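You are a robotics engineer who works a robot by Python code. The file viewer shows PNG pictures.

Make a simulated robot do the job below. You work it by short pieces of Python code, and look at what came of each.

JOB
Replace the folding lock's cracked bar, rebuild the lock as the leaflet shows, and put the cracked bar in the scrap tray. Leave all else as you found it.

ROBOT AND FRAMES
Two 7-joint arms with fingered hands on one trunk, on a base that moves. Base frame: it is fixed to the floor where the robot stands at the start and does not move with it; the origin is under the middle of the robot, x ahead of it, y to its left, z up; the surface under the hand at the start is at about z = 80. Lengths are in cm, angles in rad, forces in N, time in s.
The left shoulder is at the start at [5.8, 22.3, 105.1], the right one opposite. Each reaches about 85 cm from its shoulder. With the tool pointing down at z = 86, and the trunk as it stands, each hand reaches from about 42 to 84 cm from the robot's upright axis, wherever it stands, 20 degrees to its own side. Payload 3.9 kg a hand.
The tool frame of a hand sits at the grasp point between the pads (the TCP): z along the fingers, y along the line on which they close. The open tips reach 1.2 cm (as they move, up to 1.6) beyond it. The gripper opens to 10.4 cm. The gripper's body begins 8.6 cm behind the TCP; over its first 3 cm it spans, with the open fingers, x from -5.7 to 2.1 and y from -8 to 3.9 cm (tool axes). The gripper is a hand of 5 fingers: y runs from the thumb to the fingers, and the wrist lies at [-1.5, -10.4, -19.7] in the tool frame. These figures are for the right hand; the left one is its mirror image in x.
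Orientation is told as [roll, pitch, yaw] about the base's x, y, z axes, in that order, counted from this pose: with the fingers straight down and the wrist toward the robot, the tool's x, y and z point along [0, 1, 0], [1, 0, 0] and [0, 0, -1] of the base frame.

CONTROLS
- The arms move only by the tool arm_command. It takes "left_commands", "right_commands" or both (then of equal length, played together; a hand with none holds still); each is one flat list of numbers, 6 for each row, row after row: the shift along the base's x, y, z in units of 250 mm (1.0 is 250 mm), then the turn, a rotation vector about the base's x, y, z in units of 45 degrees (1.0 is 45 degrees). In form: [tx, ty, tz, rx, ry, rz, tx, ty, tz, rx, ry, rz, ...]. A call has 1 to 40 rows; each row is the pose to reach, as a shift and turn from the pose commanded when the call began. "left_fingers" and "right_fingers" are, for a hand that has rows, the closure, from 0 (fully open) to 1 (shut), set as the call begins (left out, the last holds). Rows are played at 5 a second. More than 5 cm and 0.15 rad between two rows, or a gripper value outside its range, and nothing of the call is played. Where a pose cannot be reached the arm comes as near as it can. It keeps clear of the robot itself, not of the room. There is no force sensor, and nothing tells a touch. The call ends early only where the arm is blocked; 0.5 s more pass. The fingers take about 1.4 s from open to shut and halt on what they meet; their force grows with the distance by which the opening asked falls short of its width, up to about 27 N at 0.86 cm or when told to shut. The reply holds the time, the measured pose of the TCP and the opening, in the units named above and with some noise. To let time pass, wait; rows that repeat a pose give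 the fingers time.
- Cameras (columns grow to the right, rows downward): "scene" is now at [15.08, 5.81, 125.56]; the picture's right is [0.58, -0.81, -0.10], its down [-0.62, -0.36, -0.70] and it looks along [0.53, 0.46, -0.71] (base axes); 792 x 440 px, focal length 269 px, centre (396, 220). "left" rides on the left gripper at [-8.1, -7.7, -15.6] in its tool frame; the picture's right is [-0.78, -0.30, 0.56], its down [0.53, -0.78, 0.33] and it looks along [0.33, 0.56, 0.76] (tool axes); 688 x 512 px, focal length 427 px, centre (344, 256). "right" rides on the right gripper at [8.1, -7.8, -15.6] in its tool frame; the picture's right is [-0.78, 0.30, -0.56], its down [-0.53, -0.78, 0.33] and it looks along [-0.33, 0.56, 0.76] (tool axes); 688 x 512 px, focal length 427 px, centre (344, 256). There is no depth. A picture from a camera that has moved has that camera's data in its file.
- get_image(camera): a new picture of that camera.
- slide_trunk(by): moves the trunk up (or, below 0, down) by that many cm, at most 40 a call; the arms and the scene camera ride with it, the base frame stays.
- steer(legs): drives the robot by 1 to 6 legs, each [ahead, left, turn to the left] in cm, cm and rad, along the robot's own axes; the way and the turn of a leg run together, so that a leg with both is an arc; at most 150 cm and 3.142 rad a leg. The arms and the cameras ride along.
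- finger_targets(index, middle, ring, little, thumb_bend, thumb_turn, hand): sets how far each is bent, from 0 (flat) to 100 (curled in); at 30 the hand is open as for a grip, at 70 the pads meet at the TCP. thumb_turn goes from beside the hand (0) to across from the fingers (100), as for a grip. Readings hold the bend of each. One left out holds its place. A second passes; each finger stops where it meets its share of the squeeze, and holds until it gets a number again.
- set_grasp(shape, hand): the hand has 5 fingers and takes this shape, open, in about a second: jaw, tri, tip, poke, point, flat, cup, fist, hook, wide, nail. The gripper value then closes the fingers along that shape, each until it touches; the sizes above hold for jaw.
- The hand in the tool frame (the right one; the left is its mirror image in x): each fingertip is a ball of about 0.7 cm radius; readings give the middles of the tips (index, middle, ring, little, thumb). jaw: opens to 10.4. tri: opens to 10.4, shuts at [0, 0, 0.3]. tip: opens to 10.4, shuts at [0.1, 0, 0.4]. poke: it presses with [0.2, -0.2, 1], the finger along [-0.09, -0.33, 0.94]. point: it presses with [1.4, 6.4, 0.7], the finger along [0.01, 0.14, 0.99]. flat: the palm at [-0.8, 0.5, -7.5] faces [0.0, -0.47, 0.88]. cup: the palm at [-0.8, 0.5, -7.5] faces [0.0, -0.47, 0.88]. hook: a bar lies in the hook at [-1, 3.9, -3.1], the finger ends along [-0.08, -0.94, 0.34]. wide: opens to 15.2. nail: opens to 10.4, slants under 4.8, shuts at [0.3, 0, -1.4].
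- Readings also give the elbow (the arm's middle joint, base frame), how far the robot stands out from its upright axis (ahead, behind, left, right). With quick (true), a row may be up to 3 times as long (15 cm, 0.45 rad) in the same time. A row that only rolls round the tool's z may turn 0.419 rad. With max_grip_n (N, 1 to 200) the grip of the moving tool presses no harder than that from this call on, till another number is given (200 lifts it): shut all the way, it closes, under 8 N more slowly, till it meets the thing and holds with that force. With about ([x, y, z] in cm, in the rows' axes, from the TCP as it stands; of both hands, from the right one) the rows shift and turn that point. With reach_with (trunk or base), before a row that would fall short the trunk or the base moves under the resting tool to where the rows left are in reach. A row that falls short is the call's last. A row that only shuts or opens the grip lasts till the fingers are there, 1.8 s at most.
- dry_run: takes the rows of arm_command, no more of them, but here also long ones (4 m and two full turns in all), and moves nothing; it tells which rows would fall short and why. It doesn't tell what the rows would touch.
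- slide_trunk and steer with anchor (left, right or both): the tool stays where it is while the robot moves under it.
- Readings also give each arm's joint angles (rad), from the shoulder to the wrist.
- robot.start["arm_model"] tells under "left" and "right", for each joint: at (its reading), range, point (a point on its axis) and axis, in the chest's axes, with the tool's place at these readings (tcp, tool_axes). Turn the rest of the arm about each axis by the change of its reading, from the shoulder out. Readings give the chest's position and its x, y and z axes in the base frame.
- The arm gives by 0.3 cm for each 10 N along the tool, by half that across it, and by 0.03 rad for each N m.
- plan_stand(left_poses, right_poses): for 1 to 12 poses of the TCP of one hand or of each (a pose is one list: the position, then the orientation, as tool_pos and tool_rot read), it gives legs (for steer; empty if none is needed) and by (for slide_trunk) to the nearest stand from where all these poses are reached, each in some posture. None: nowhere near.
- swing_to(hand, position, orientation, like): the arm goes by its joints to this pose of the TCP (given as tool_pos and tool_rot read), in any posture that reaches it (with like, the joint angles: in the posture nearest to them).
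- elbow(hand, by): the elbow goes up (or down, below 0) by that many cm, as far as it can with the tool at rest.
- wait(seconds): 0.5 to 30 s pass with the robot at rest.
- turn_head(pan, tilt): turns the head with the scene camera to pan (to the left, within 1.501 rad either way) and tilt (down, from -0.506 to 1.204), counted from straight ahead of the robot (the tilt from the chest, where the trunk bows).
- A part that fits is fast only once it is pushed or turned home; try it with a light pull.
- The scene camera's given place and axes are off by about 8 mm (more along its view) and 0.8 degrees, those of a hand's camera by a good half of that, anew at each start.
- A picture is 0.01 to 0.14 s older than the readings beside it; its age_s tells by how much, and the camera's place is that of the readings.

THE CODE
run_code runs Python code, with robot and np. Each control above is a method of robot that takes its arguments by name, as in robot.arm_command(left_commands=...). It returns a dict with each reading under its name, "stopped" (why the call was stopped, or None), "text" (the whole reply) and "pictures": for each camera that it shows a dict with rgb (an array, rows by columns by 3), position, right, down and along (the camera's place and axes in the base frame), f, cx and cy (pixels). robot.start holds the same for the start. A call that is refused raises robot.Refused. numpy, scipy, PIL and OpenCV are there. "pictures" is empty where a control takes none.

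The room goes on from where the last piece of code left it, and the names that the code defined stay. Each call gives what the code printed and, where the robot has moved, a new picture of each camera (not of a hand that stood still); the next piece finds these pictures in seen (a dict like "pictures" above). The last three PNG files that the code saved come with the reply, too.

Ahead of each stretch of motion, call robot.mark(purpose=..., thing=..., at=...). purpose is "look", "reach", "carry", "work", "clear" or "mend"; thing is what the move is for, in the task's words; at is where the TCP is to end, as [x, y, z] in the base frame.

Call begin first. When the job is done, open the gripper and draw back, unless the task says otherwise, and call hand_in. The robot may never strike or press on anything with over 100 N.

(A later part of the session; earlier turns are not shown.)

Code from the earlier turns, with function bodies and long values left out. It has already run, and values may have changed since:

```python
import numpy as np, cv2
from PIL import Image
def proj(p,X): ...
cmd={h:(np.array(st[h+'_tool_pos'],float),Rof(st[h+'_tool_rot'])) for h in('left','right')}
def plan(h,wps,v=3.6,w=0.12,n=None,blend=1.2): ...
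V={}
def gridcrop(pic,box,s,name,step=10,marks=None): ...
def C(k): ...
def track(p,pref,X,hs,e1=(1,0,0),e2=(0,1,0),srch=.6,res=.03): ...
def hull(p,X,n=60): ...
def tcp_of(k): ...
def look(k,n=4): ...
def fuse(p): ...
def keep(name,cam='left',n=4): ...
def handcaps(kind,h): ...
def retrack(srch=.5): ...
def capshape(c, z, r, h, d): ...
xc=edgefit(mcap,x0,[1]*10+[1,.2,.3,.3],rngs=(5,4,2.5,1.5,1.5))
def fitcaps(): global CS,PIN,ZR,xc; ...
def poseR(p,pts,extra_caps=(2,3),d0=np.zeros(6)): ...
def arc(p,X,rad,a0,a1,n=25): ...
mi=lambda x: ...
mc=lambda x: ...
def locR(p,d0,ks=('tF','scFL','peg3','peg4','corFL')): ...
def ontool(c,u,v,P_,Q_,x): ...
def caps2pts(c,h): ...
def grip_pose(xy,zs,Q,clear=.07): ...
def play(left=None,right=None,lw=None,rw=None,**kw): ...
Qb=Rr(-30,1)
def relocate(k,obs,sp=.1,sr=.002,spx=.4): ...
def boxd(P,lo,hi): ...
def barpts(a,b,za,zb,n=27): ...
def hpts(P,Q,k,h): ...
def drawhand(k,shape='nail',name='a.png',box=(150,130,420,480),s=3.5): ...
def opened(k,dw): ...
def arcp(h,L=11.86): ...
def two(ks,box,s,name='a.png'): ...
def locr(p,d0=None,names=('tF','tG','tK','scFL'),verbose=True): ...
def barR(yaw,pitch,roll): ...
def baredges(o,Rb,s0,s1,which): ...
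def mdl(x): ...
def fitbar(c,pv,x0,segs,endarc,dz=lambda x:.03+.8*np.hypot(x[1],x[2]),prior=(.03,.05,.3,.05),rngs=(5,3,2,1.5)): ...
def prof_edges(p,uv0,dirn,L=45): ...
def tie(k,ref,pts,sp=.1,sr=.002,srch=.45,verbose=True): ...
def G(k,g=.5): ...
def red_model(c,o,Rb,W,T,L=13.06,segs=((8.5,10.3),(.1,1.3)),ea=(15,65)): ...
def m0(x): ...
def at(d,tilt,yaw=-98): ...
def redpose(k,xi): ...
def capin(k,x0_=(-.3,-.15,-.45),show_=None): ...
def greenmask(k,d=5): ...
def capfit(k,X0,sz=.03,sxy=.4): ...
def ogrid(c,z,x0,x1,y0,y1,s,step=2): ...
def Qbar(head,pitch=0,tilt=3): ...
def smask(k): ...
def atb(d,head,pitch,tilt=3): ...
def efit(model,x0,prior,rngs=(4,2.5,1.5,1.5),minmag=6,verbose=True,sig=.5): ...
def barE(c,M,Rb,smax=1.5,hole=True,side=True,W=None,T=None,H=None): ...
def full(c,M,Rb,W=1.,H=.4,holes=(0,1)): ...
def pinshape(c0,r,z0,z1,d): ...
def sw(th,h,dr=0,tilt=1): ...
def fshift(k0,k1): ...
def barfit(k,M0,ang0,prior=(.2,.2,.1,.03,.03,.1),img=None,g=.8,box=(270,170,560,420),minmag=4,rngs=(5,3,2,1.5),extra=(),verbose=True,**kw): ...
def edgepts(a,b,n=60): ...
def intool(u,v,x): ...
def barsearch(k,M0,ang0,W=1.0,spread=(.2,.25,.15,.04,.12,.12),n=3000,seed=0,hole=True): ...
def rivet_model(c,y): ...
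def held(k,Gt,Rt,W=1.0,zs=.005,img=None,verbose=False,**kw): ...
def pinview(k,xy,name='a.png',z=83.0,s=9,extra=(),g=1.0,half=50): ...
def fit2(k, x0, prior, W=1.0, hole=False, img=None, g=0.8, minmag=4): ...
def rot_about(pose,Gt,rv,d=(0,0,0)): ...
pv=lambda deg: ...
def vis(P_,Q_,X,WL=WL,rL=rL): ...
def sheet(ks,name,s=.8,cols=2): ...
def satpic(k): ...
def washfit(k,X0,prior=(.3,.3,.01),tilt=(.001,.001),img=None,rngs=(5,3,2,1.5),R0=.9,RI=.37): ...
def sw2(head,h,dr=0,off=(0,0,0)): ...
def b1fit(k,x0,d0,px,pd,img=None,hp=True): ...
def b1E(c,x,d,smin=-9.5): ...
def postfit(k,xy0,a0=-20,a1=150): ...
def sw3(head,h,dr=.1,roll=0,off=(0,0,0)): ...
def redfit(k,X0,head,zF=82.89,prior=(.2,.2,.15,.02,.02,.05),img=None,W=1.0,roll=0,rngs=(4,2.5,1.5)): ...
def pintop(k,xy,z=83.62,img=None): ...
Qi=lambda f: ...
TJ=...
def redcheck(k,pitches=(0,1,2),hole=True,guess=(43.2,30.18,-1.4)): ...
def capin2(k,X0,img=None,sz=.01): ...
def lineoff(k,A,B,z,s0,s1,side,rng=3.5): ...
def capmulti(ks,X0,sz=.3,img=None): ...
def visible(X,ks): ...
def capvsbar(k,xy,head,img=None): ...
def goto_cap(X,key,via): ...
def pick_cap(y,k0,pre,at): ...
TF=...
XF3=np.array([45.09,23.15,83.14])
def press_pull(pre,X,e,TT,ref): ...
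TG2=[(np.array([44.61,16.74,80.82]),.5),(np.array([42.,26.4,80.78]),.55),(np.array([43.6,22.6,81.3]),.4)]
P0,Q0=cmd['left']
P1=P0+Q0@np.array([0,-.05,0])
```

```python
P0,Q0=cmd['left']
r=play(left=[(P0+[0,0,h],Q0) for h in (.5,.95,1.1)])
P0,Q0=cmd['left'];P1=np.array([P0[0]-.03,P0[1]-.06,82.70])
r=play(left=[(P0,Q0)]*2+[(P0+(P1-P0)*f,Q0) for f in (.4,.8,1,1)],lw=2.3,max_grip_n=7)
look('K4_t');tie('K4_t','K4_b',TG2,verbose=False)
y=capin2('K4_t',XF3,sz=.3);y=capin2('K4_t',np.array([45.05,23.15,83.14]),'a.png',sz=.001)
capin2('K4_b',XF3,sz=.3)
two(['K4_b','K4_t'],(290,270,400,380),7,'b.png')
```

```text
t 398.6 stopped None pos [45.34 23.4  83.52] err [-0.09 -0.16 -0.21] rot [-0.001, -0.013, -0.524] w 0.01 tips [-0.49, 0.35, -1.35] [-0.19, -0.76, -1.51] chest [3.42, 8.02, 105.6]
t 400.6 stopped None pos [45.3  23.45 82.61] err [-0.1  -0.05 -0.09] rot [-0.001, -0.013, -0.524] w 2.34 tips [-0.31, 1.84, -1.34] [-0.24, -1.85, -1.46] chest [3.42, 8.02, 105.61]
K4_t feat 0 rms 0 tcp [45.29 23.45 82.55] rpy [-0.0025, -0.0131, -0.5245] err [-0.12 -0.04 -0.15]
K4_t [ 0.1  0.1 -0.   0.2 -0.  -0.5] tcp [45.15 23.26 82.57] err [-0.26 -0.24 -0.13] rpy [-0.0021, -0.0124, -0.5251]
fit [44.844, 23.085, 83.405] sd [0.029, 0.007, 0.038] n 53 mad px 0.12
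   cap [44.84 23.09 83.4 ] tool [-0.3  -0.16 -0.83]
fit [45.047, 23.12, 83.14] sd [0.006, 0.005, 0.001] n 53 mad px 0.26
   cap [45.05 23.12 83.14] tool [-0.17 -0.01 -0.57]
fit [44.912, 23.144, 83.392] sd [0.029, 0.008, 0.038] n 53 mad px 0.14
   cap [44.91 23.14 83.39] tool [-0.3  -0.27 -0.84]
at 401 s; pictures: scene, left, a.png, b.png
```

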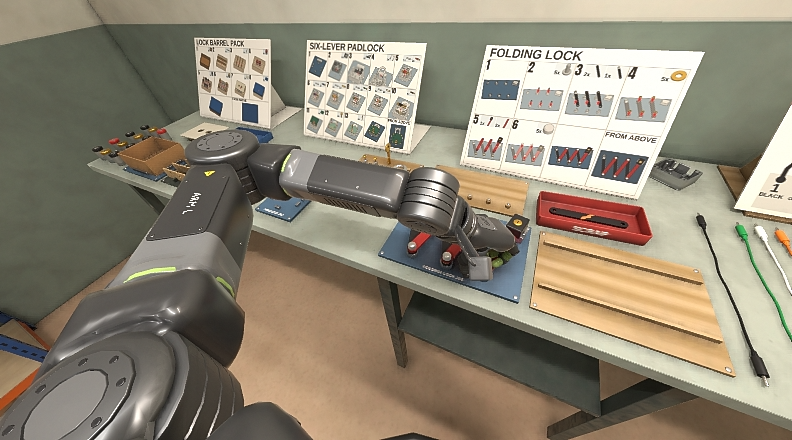

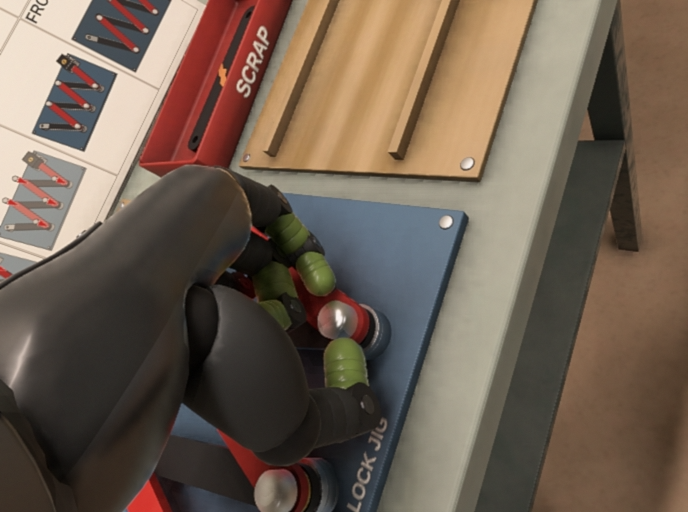

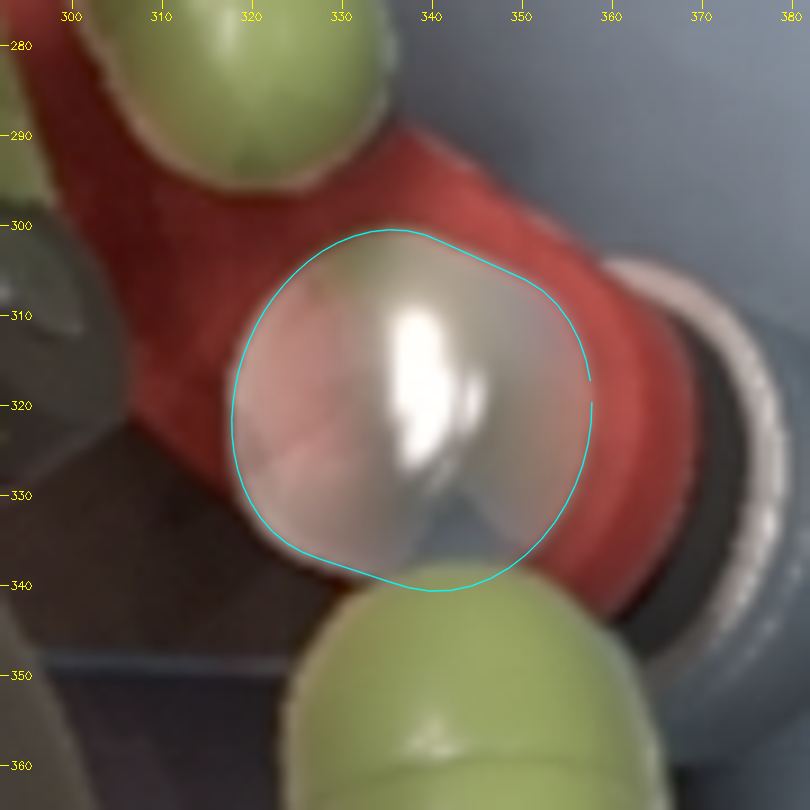

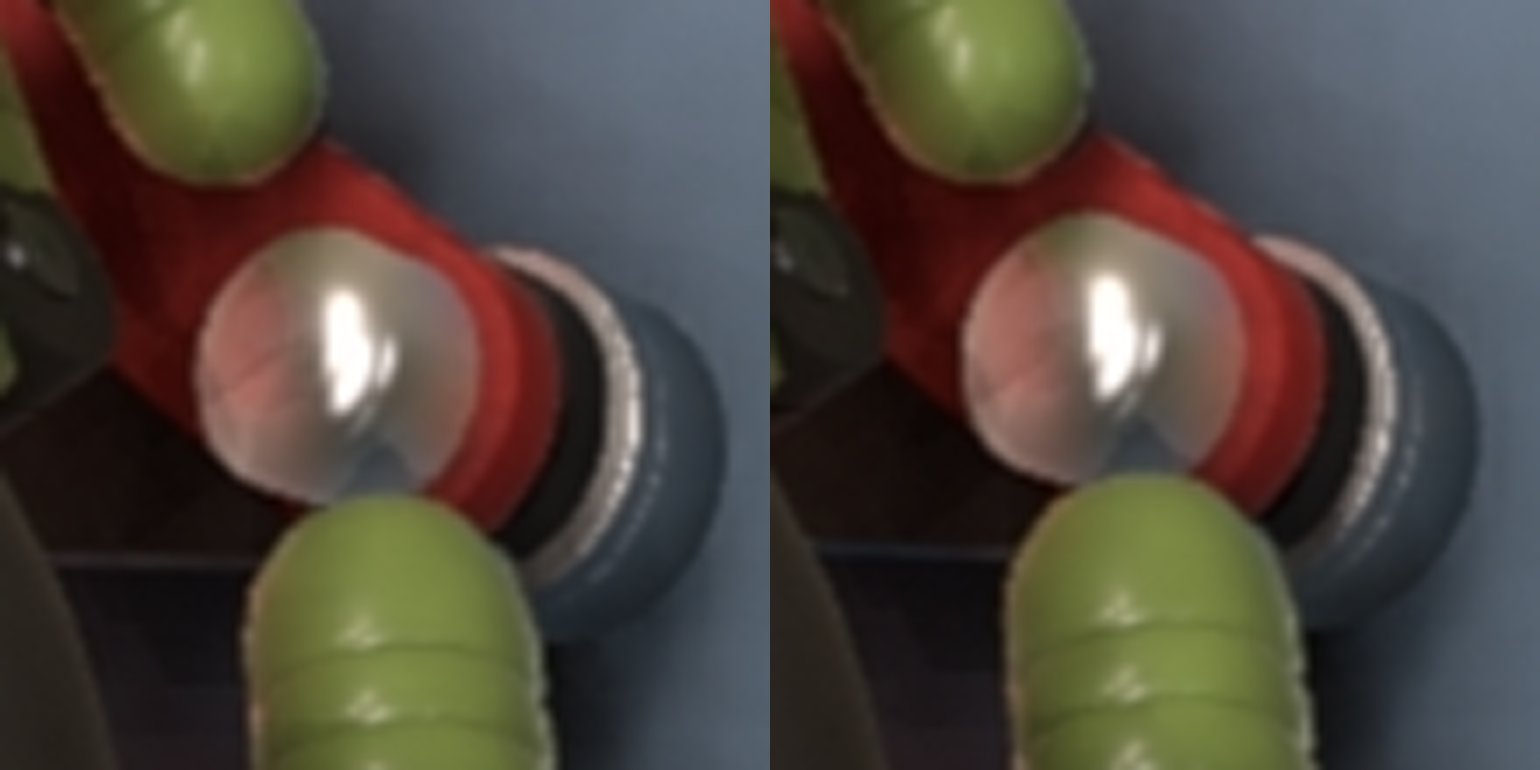

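```python
P0,Q0=cmd['left'];P1=P0+Q0@np.array([.05,0,.03])
r=play(left=[(P1,Q0)]*5,lw=0,max_grip_n=7)
look('K4_u');tie('K4_u','K4_b',TG2,verbose=False);y=capin2('K4_u',np.array([45.05,23.15,83.14]),sz=.001)
r=play(left=[(P1+[0,0,h],Q0) for h in (.2,.42,.55)])
look('K4_v');tie('K4_v','K4_b',TG2,verbose=False)
two(['K4_u','K4_v'],(280,260,410,390),6,'b.png')
```

```text
t 402.4 stopped None pos [45.34 23.49 82.45] err [-0.09 -0.05 -0.22] rot [-0.001, -0.013, -0.524] w 1.12 tips [-0.23, 1.2, -1.36] [-0.29, -1.26, -1.6] chest [3.42, 8.02, 105.61]
K4_u feat 0 rms 0 tcp [45.3  23.49 82.51] rpy [-0.0019, -0.0127, -0.5242] err [-0.13 -0.05 -0.16]
K4_u [ 0.1  0.1  0.1  0.3 -0.1 -0.6] tcp [45.12 23.41 82.56] err [-0.31 -0.13 -0.11] rpy [-0.0018, -0.0123, -0.5239]
fit [44.992, 23.131, 83.14] sd [0.009, 0.005, 0.001] n 36 mad px 0.28
   cap [44.99 23.13 83.14] tool [-0.31  0.03 -0.58]
t 403.5 stopped None pos [45.41 23.42 82.9 ] err [-0.02 -0.12 -0.32] rot [0.001, -0.013, -0.524] w 0.9 tips [-0.29, 1.08, -1.32] [-0.35, -1.37, -1.45] chest [3.43, 8.02, 105.61]
K4_v feat 0 rms 0 tcp [45.42 23.43 82.94] rpy [-0.0011, -0.0119, -0.5245] err [-0.01 -0.11 -0.28]
K4_v [ 0.1 -0.1 -0.1  0.1] tcp [45.29 23.32 83.01] err [-0.14 -0.22 -0.21] rpy [-0.0013, -0.0119, -0.5249]
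at 403 s; pictures: scene, left, b.png
```

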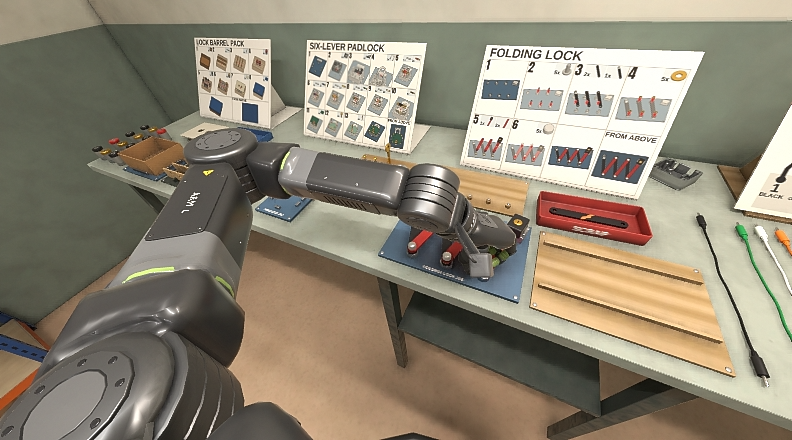

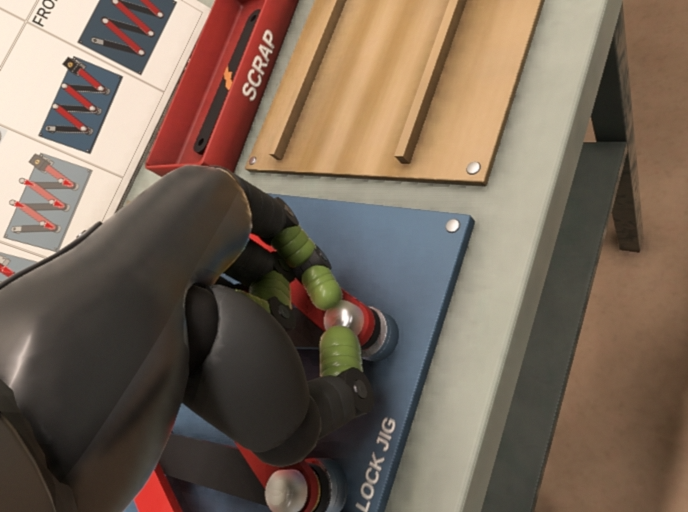

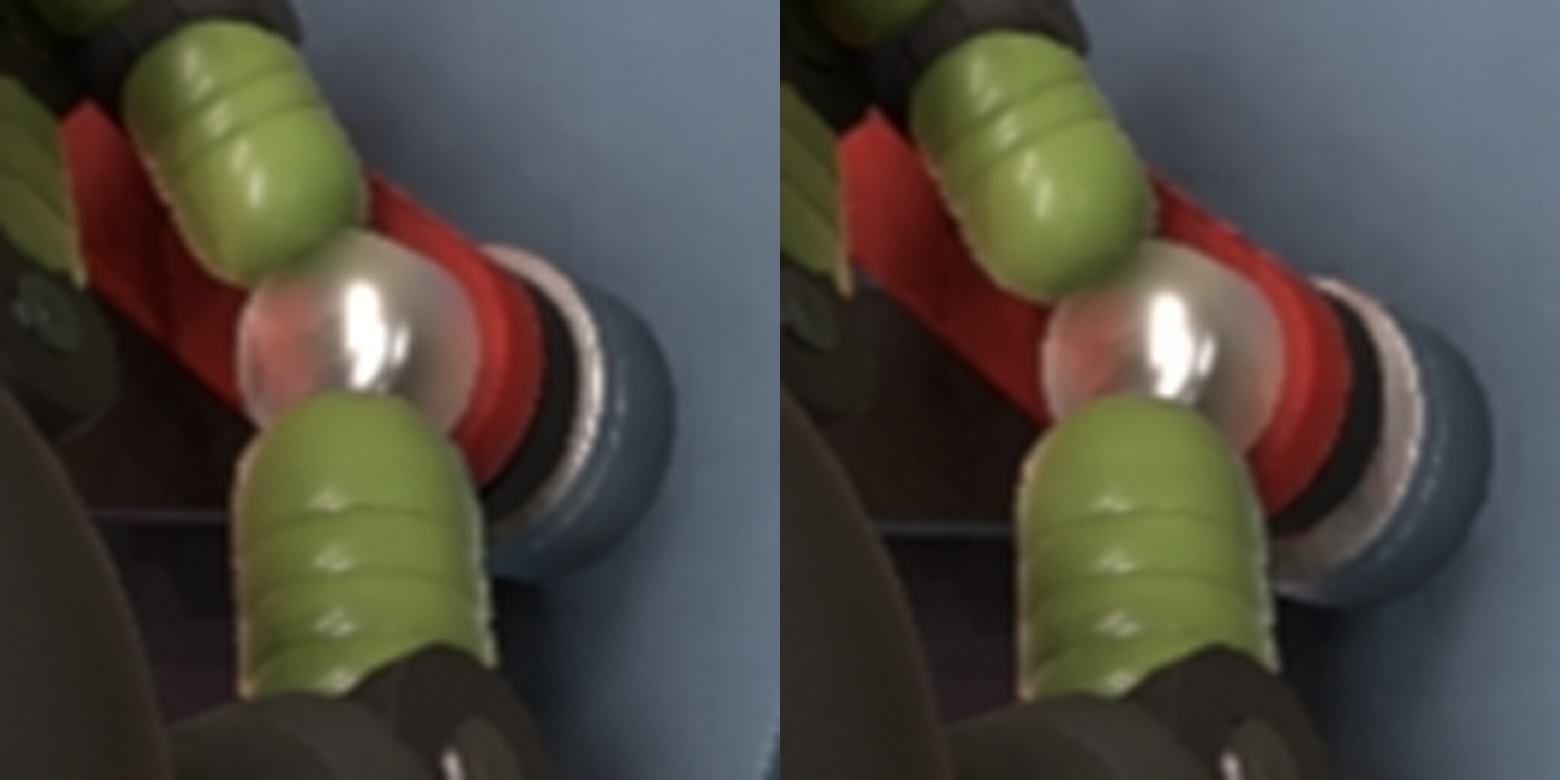

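```python
robot.mark(purpose='clear',thing='cap',at=[45.3,23.3,84.3])
P0,Q0=cmd['left']
r=play(left=[(P0,Q0)],lw=2.0)
look('K4_w');tie('K4_w','K4_b',TG2,verbose=False)
for X,hs in (([44.25,22.9,82.9],.35),([44.6,22.4,83.0],.3),([43.6,22.6,81.3],.4)):
    for k in ('K4_t','K4_u','K4_v','K4_w'):
        uv,s=track(C(k),C('K4_t'),np.array(X),hs,srch=.45);print(X,k,None if uv is None else np.round(uv-proj(C(k),np.array(X)),2),round(s,3))
capin2('K4_w',XF3,sz=.3)
two(['K4_v','K4_w'],(280,260,410,390),6,'b.png')
```

```text
t 405.0 stopped None pos [45.41 23.44 82.92] err [-0.02 -0.1  -0.3 ] rot [0.001, -0.013, -0.524] w 1.91 tips [-0.16, 1.77, -1.24] [-0.17, -1.76, -1.54] chest [3.42, 8.02, 105.61]
K4_w feat 0 rms 0 tcp [45.42 23.45 82.96] rpy [-0.0011, -0.0119, -0.5244] err [-0.01 -0.09 -0.26]
K4_w [ 0.   0.  -0.   0.2  0.  -0.3] tcp [45.27 23.34 83.1 ] err [-0.16 -0.2  -0.12] rpy [-0.0011, -0.0117, -0.5242]
[44.25, 22.9, 82.9] K4_t [-0.1 -0. ] 0.997
[44.25, 22.9, 82.9] K4_u [0.47 0.54] 0.974
[44.25, 22.9, 82.9] K4_v [-2.17 -3.31] 0.971
[44.25, 22.9, 82.9] K4_w [-0.48  1.77] 0.972
[44.6, 22.4, 83.0] K4_t [0.12 0.76] 0.992
[44.6, 22.4, 83.0] K4_u [0.68 1.59] 0.978
[44.6, 22.4, 83.0] K4_v [-1.94 -1.76] 0.98
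[44.6, 22.4, 83.0] K4_w [-0.05  2.24] 0.983
[43.6, 22.6, 81.3] K4_t [-0.    0.23] 0.999
[43.6, 22.6, 81.3] K4_u [0.08 0.25] 0.997
[43.6, 22.6, 81.3] K4_v [ 0.04 -0.36] 0.998
[43.6, 22.6, 81.3] K4_w [-0.05 -0.  ] 0.998
fit [44.875, 23.152, 83.32] sd [0.033, 0.007, 0.044] n 47 mad px 0.07
   cap [44.87 23.15 83.32] tool [-0.36 -0.25 -0.22]
at 405 s; pictures: scene, left, b.png
```

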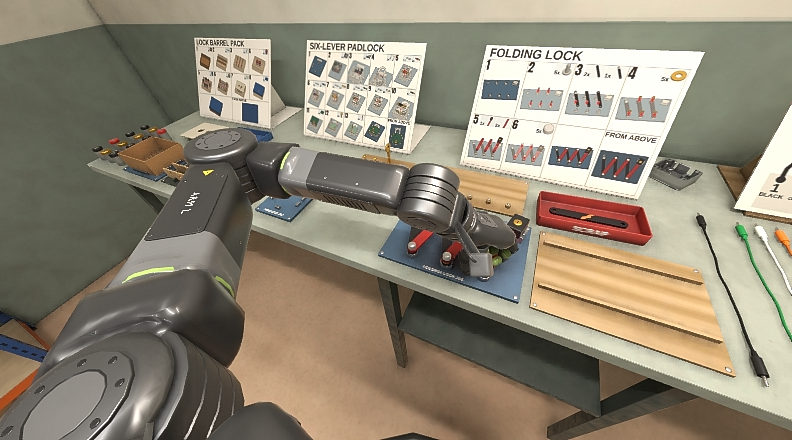

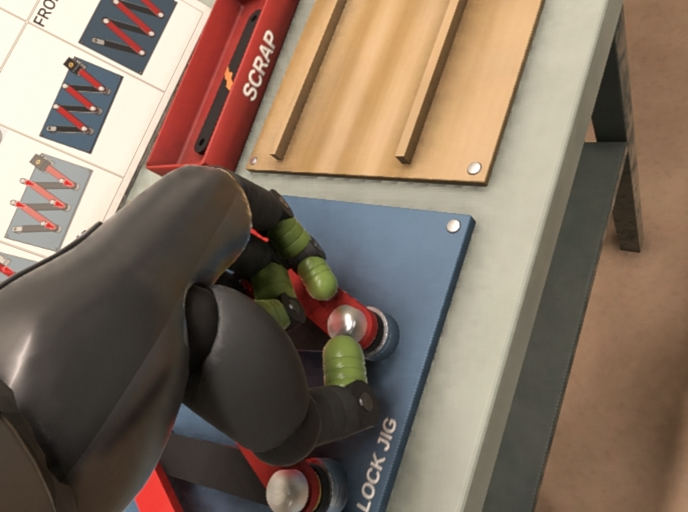

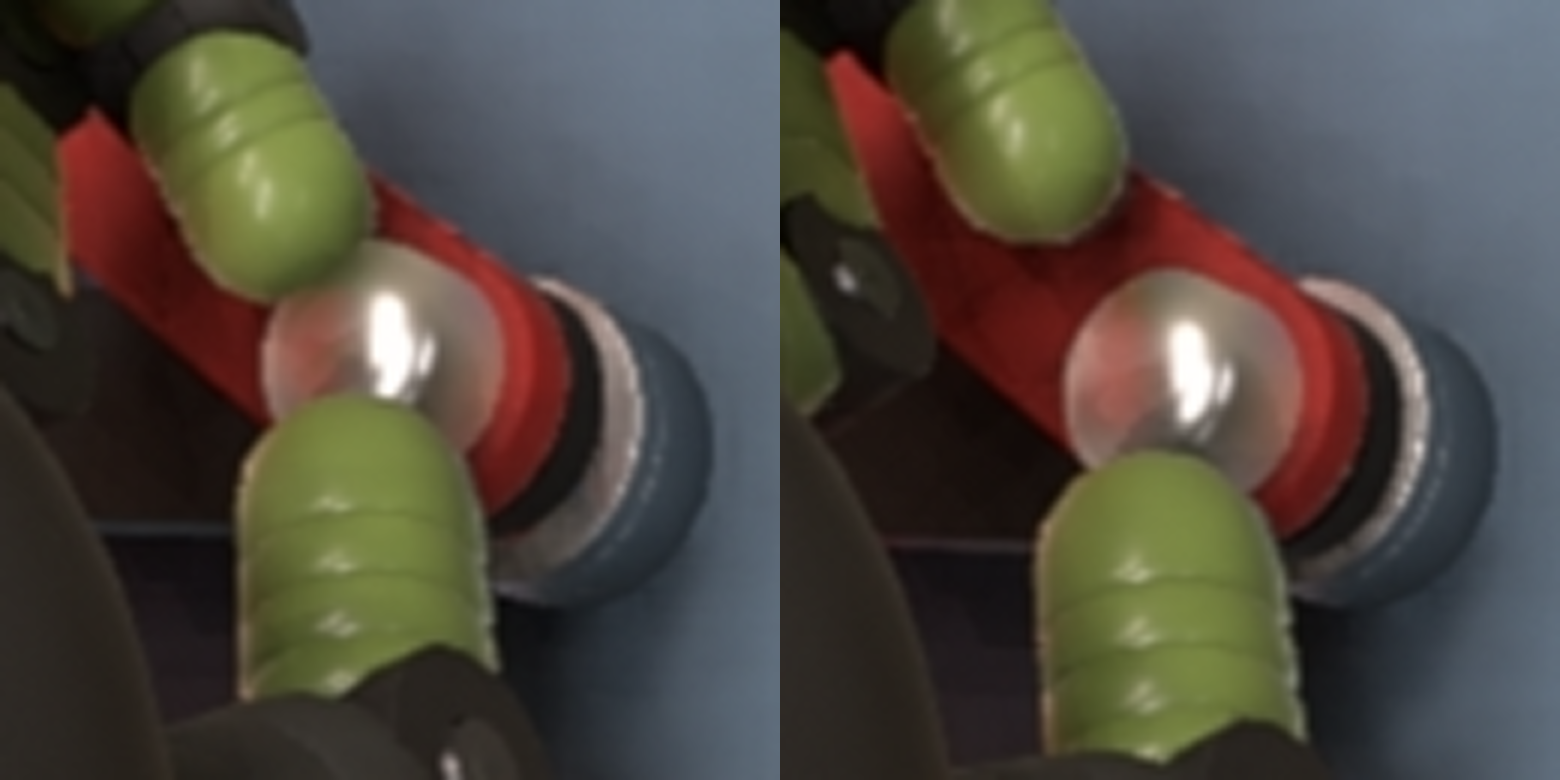

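```python
a=V['K4_v']['rgb'].astype(np.float32);b=V['K4_w']['rgb'].astype(np.float32)
def shift(box):
    x0,y0,x1,y1=box;A=cv2.cvtColor(a[y0:y1,x0:x1],cv2.COLOR_RGB2GRAY);B=cv2.cvtColor(b[y0:y1,x0:x1],cv2.COLOR_RGB2GRAY)
    W=np.eye(2,3,dtype=np.float32);cc,W=cv2.findTransformECC(A,B,W,cv2.MOTION_TRANSLATION,(3,100,1e-6),None,3);return np.round(W[:,2],2),round(cc,3)
for nm,box in (('F2 cap',(262,466,312,510)),('F2 red end',(300,462,328,510)),('F2 nest outer',(333,465,352,510)),('text',(352,440,400,508)),('red1',(140,465,185,510)),('screw',(440,215,468,240)),('F3 red end',(365,305,384,345))):
    try:print(nm,shift(box))
    except Exception as e:print(nm,'x')
d=np.clip(128+3*(b/b.mean()-a/a.mean())*a.mean(),0,255).astype(np.uint8)
Image.fromarray(d[250:512,120:480]).resize((1440,1048),Image.BICUBIC).save('a.png')
```

```text
F2 cap (array([1.03, 0.01], dtype=float32), 0.996)
F2 red end (array([ 1.08, -0.18], dtype=float32), 0.994)
F2 nest outer (array([1.06, 0.09], dtype=float32), 0.989)
text (array([ 0.91, -0.09], dtype=float32), 0.996)
red1 (array([ 0.59, -0.83], dtype=float32), 0.999)
screw (array([0.78, 0.3 ], dtype=float32), 0.982)
F3 red end (array([2.87, 3.  ], dtype=float32), 0.941)
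at 405 s; pictures: a.png
```

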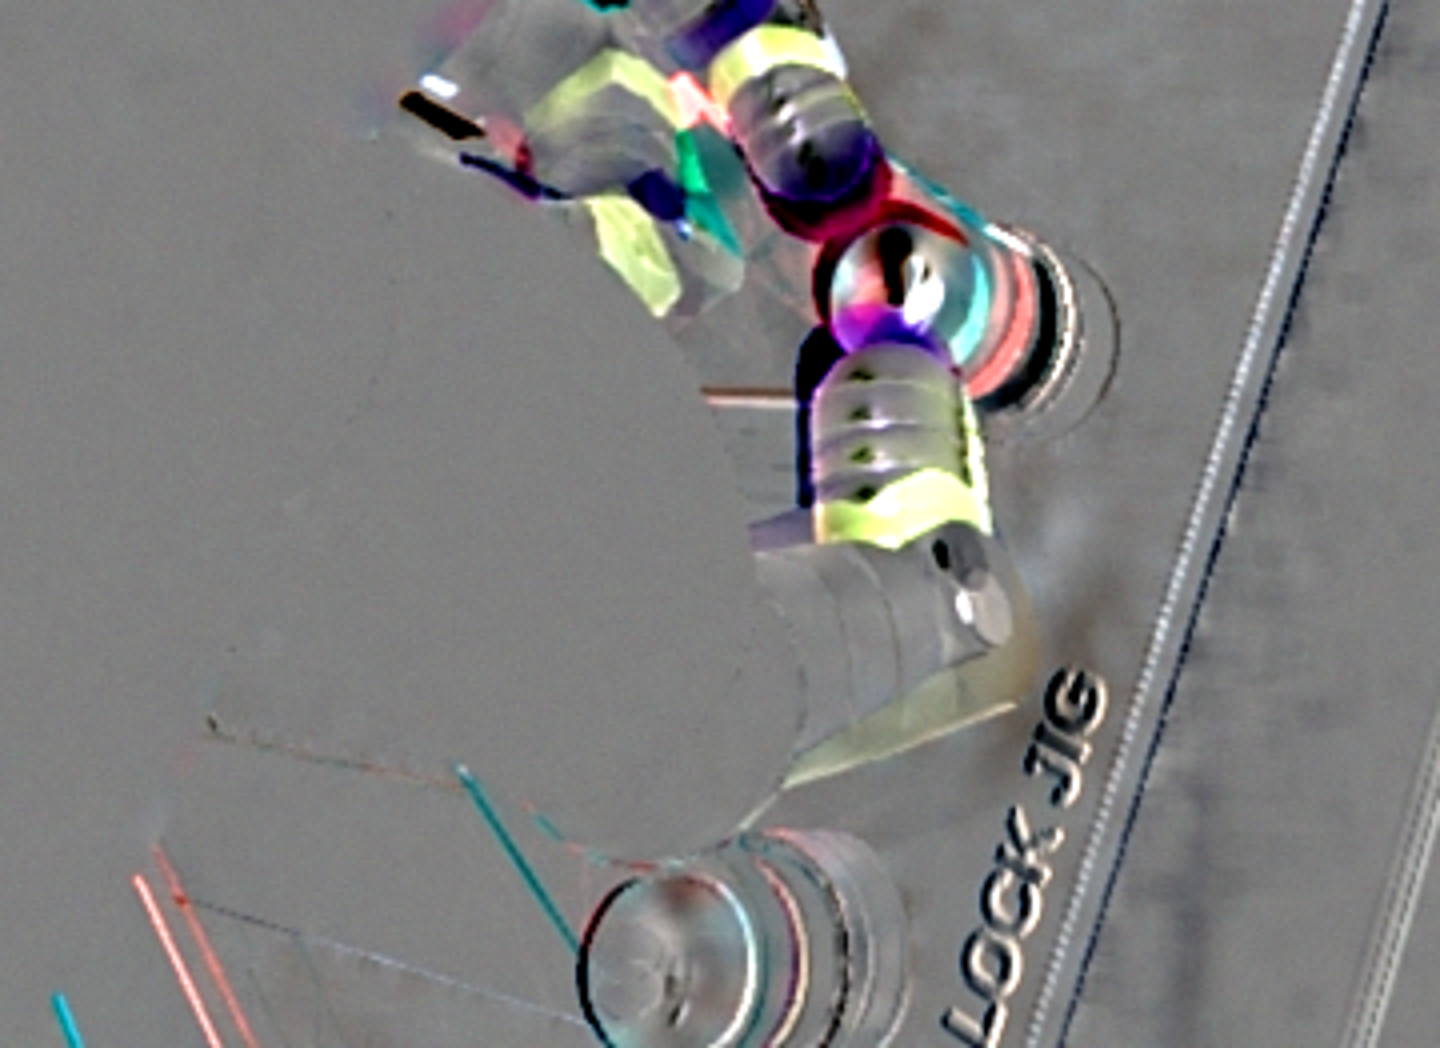

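```python
P0,Q0=cmd['left'];Ph=np.array([43.60,30.50,84.15])
robot.mark(purpose='reach',thing='cap',at=[43.45,30.28,84.0])
r=play(left=[(P0+[0,0,h],Q0) for h in (.5,1.2)])
ps=plan('left',[(Ph+[.3,-1.2,.5],Qb),(Ph,Qb)],v=2.6,blend=.4);print(np.array([p for p,_ in ps]))
r=play(left=ps,lw=0,max_grip_n=20)
look('K5_a');tie('K5_a','K3_e',[TF[2]]+list(TJ),verbose=False)
Pn,Qn=tcp_of('K5_a');XF2c=np.array([43.19,30.09,83.14]);print(Qn.T@(XF2c-Pn))
c=C('K5_a');gridcrop(G('K5_a',.8),(305,275,405,375),9,'a.png',marks=[(hull(c,XF2c+capshape((0,0),0,*xc[11:])),(0,255,255))]);
```

```text
t 405.9 stopped None pos [45.37 23.4  84.37] err [-0.06 -0.14 -0.05] rot [-0.001, -0.013, -0.524] w 1.91 tips [-0.16, 1.77, -1.24] [-0.17, -1.76, -1.54] chest [3.41, 8.02, 105.61]
[[45.29 24.08 84.44]
 [44.85 25.71 84.51]
 [44.13 28.42 84.61]
 [43.73 29.99 84.36]
 [43.6  30.5  84.15]]
t 407.3 stopped None pos [43.5  30.43 83.92] err [-0.1  -0.07 -0.23] rot [-0.002, -0.015, -0.523] w 0.0 tips [-0.35, 0.42, -1.37] [-0.22, -0.68, -1.4] chest [3.38, 8.01, 105.79]
K5_a feat 6 rms 0.17 tcp [43.41 30.34 83.92] rpy [-0.0042, -0.014, -0.5255] err [-0.19 -0.16 -0.23]
K5_a [-0.2  0.  -0.1 -0.1 -0.1 -0.  -0.   0.   0.1 -0.   0.1  0.   0.1  0.1] tcp [43.41 30.34 83.92] err [-0.19 -0.16 -0.23] rpy [-0.0023, -0.0146, -0.5251]
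[-0.32 -0.07  0.78]
at 407 s; pictures: scene, left, a.png
```

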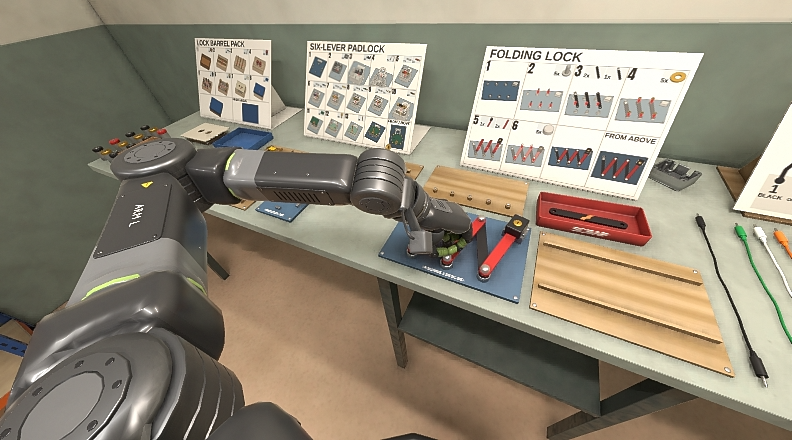

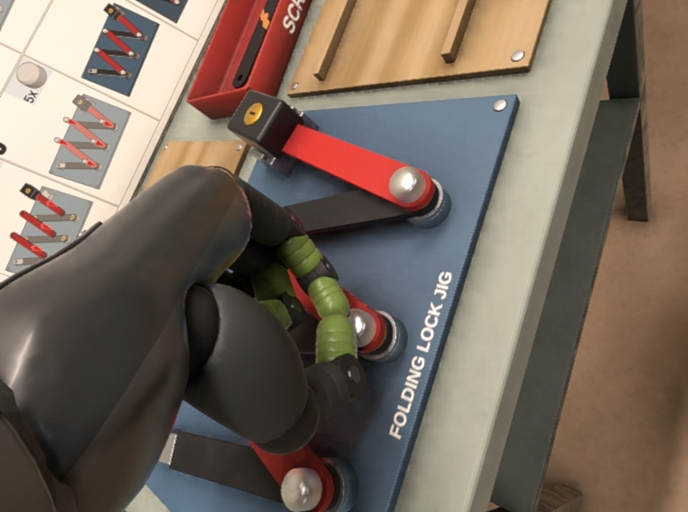

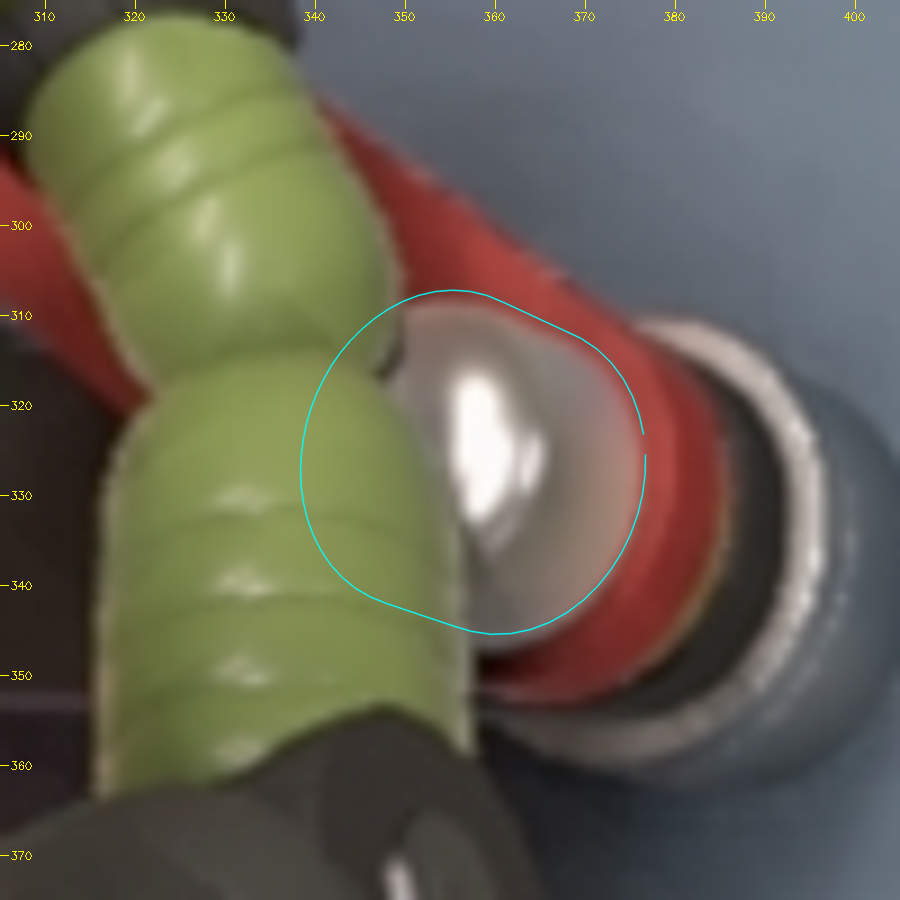

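```python
robot.mark(purpose='work',thing='cap',at=[43.41,30.34,83.35])
P0,Q0=cmd['left'];P1=P0+Q0@np.array([0,0,0])
r=play(left=[(P1+[0,0,-h],Q0) for h in (.4,.8,1.15,1.45,1.5)])
keep('K5_b')
P0,Q0=cmd['left']
r=play(left=[(P0+[0,0,h],Q0) for h in (.5,.95,1.1)])
P0,Q0=cmd['left'];P1=np.array([43.53,30.53,82.68])
r=play(left=[(P0,Q0)]*2+[(P0+(P1-P0)*f,Q0) for f in (.4,.8,1,1)],lw=2.3,max_grip_n=7)
look('K5_c');tie('K5_c','K3_e',[TF[2]]+list(TJ),verbose=False)
y=capin2('K5_c',XF2c,sz=.3);y=capin2('K5_c',XF2c,'a.png',sz=.001)
two(['K3_l','K5_c'],(290,270,400,380),7,'b.png')
```

```text
t 408.7 stopped None pos [43.43 30.44 83.22] err [-0.17 -0.06  0.57] rot [0.0, -0.021, -0.526] w 0.0 tips [-0.47, 0.04, -1.55] [-0.2, -0.44, -1.67] chest [3.16, 8.07, 105.71]
t 409.8 stopped None pos [43.49 30.45 83.61] err [-0.11 -0.05 -0.14] rot [-0.001, -0.014, -0.525] w 0.0 tips [-0.49, 0.11, -1.55] [-0.14, -0.49, -1.53] chest [3.33, 8.1, 105.85]
t 411.9 stopped None pos [43.42 30.54 82.44] err [-0.11  0.01 -0.24] rot [-0.001, -0.014, -0.525] w 2.41 tips [-0.16, 1.84, -1.4] [-0.18, -1.98, -1.46] chest [3.33, 8.11, 105.85]
K5_c feat 6 rms 0.18 tcp [43.35 30.45 82.57] rpy [-0.0033, -0.0139, -0.5251] err [-0.18 -0.08 -0.11]
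K5_c [-0.2  0.1 -0.1 -0.1  0.  -0.   0.  -0.   0.1 -0.   0.2  0. ] tcp [43.34 30.45 82.59] err [-0.19 -0.08 -0.09] rpy [-0.0015, -0.0141, -0.5245]
fit [42.996, 30.125, 83.374] sd [0.03, 0.007, 0.038] n 55 mad px 0.13
   cap [43.   30.13 83.37] tool [-0.45 -0.13 -0.79]
fit [43.177, 30.156, 83.14] sd [0.005, 0.005, 0.001] n 57 mad px 0.26
   cap [43.18 30.16 83.14] tool [-0.33  0.01 -0.55]
at 412 s; pictures: scene, left, a.png, b.png
```

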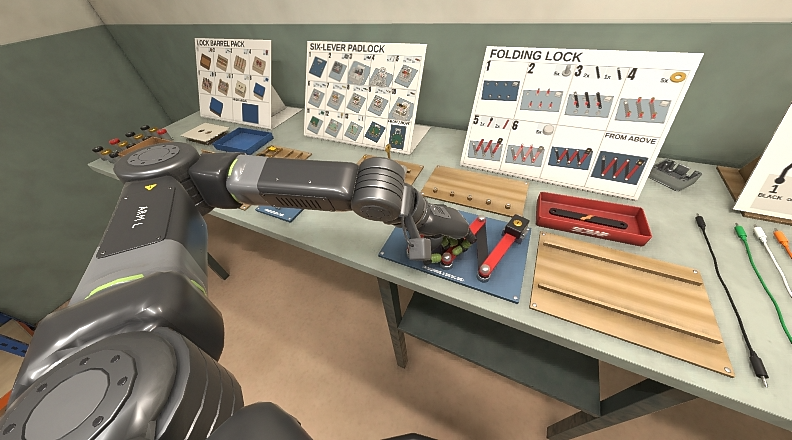

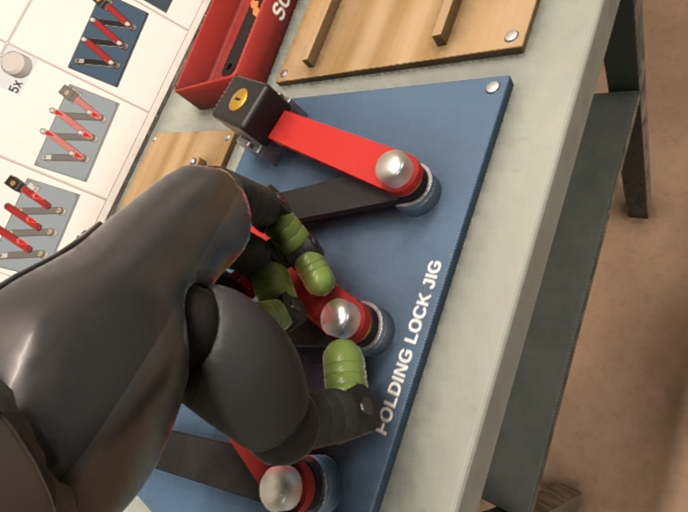

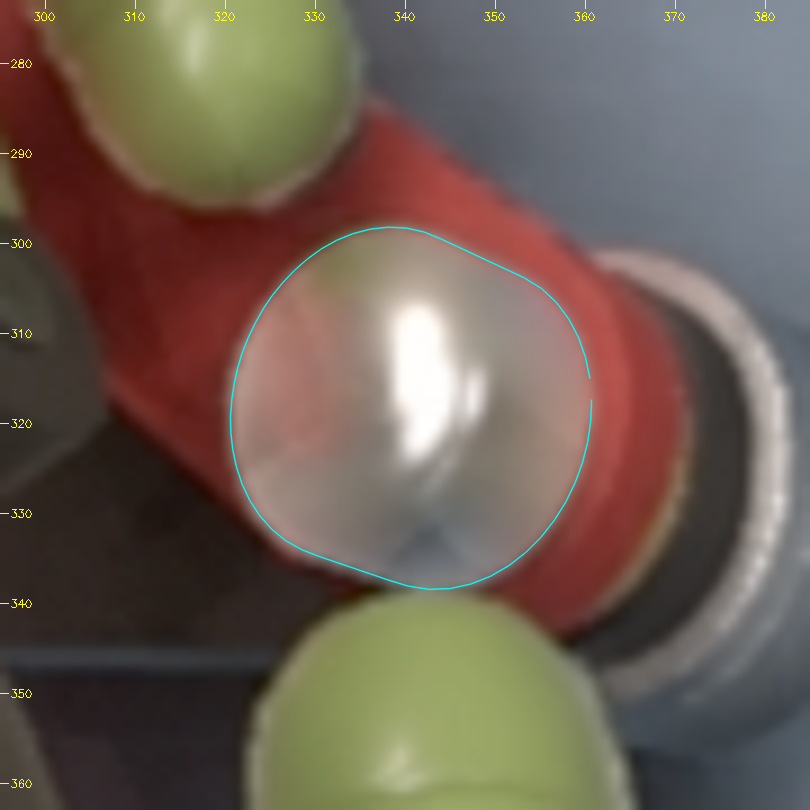

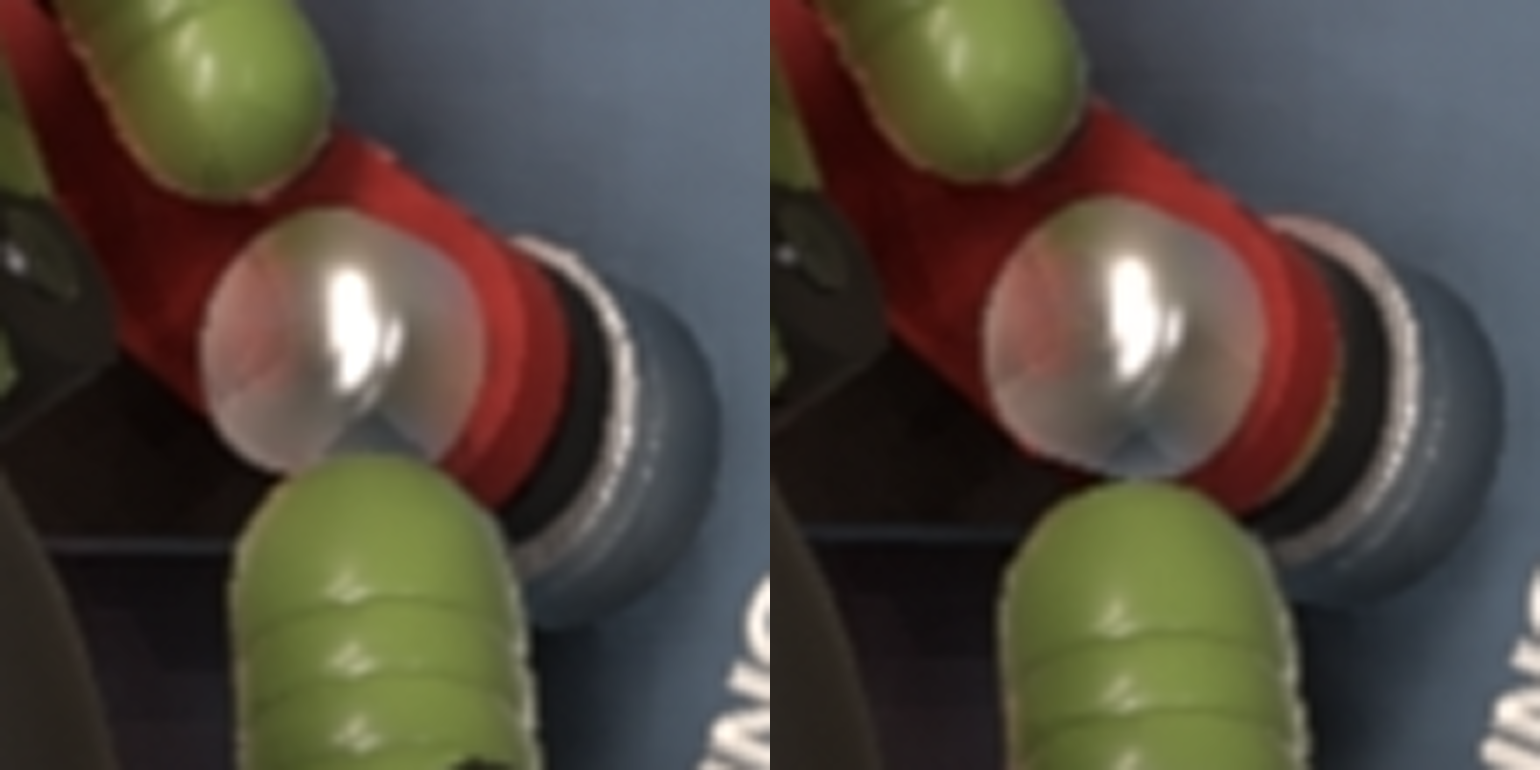

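```python
P0,Q0=cmd['left'];P1=P0+Q0@np.array([-.11,.02,.05])
r=play(left=[(P1,Q0)]*5,lw=0,max_grip_n=7)
look('K5_d');tie('K5_d','K3_e',[TF[2]]+list(TJ),verbose=False);y=capin2('K5_d',XF2c,sz=.001)
r=play(left=[(P1+[0,0,h],Q0) for h in (.2,.42,.55)])
look('K5_e');tie('K5_e','K3_e',[TF[2]]+list(TJ),verbose=False)
for X,hs in (([42.35,29.9,82.9],.35),([42.7,29.4,83.0],.3),([41.7,29.6,81.3],.4)):
    for k in ('K5_c','K5_d','K5_e'):
        uv,s=track(C(k),C('K5_c'),np.array(X),hs,srch=.45);print(X,k,None if uv is None else np.round(uv-proj(C(k),np.array(X)),2),round(s,3))
two(['K5_d','K5_e'],(280,260,410,390),6,'b.png')
```

```text
t 413.4 stopped None pos [43.53 30.48 82.49] err [ 0.04  0.06 -0.14] rot [-0.003, -0.014, -0.525] w 1.1 tips [-0.28, 1.24, -1.39] [-0.21, -1.41, -1.62] chest [3.31, 8.11, 105.85]
K5_d feat 6 rms 0.18 tcp [43.3  30.37 82.52] rpy [-0.0037, -0.0141, -0.5254] err [-0.19 -0.05 -0.11]
K5_d [-0.3  0.1 -0.1 -0.2 -0.1  0.   0.   0.   0.1  0.   0.2 -0.   0.2  0. ] tcp [43.3  30.37 82.53] err [-0.19 -0.06 -0.1 ] rpy [-0.0018, -0.0142, -0.525]
fit [43.146, 30.136, 83.14] sd [0.008, 0.005, 0.001] n 36 mad px 0.24
   cap [43.15 30.14 83.14] tool [-0.28 -0.01 -0.61]
t 414.4 stopped None pos [43.32 30.5  82.91] err [-0.17  0.08 -0.27] rot [0.0, -0.012, -0.523] w 0.93 tips [-0.3, 1.11, -1.3] [-0.3, -1.42, -1.55] chest [3.35, 8.12, 105.85]
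K5_e feat 5 rms 0.22 tcp [43.38 30.36 82.96] rpy [-0.0026, -0.0113, -0.5244] err [-0.11 -0.07 -0.22]
K5_e [-0.3  0.2 -0.1 -0.2 -0.1 -0.   0.   0.   0.1  0.   0.1  0.1  0.2 -0. ] tcp [43.38 30.35 82.96] err [-0.11 -0.07 -0.22] rpy [-0.001, -0.012, -0.524]
[42.35, 29.9, 82.9] K5_c [-0.04 -0.09] 0.996
[42.35, 29.9, 82.9] K5_d [0.29 0.2 ] 0.967
[42.35, 29.9, 82.9] K5_e [ 0.42 -1.  ] 0.932
[42.7, 29.4, 83.0] K5_c [0.13 0.64] 0.994
[42.7, 29.4, 83.0] K5_d [0.58 0.58] 0.98
[42.7, 29.4, 83.0] K5_e [0.85 0.19] 0.985
[41.7, 29.6, 81.3] K5_c [ 0.03 -0.45] 0.996
[41.7, 29.6, 81.3] K5_d [ 0.02 -0.5 ] 0.993
[41.7, 29.6, 81.3] K5_e [-0.24 -0.2 ] 0.985
at 414 s; pictures: scene, left, b.png
```

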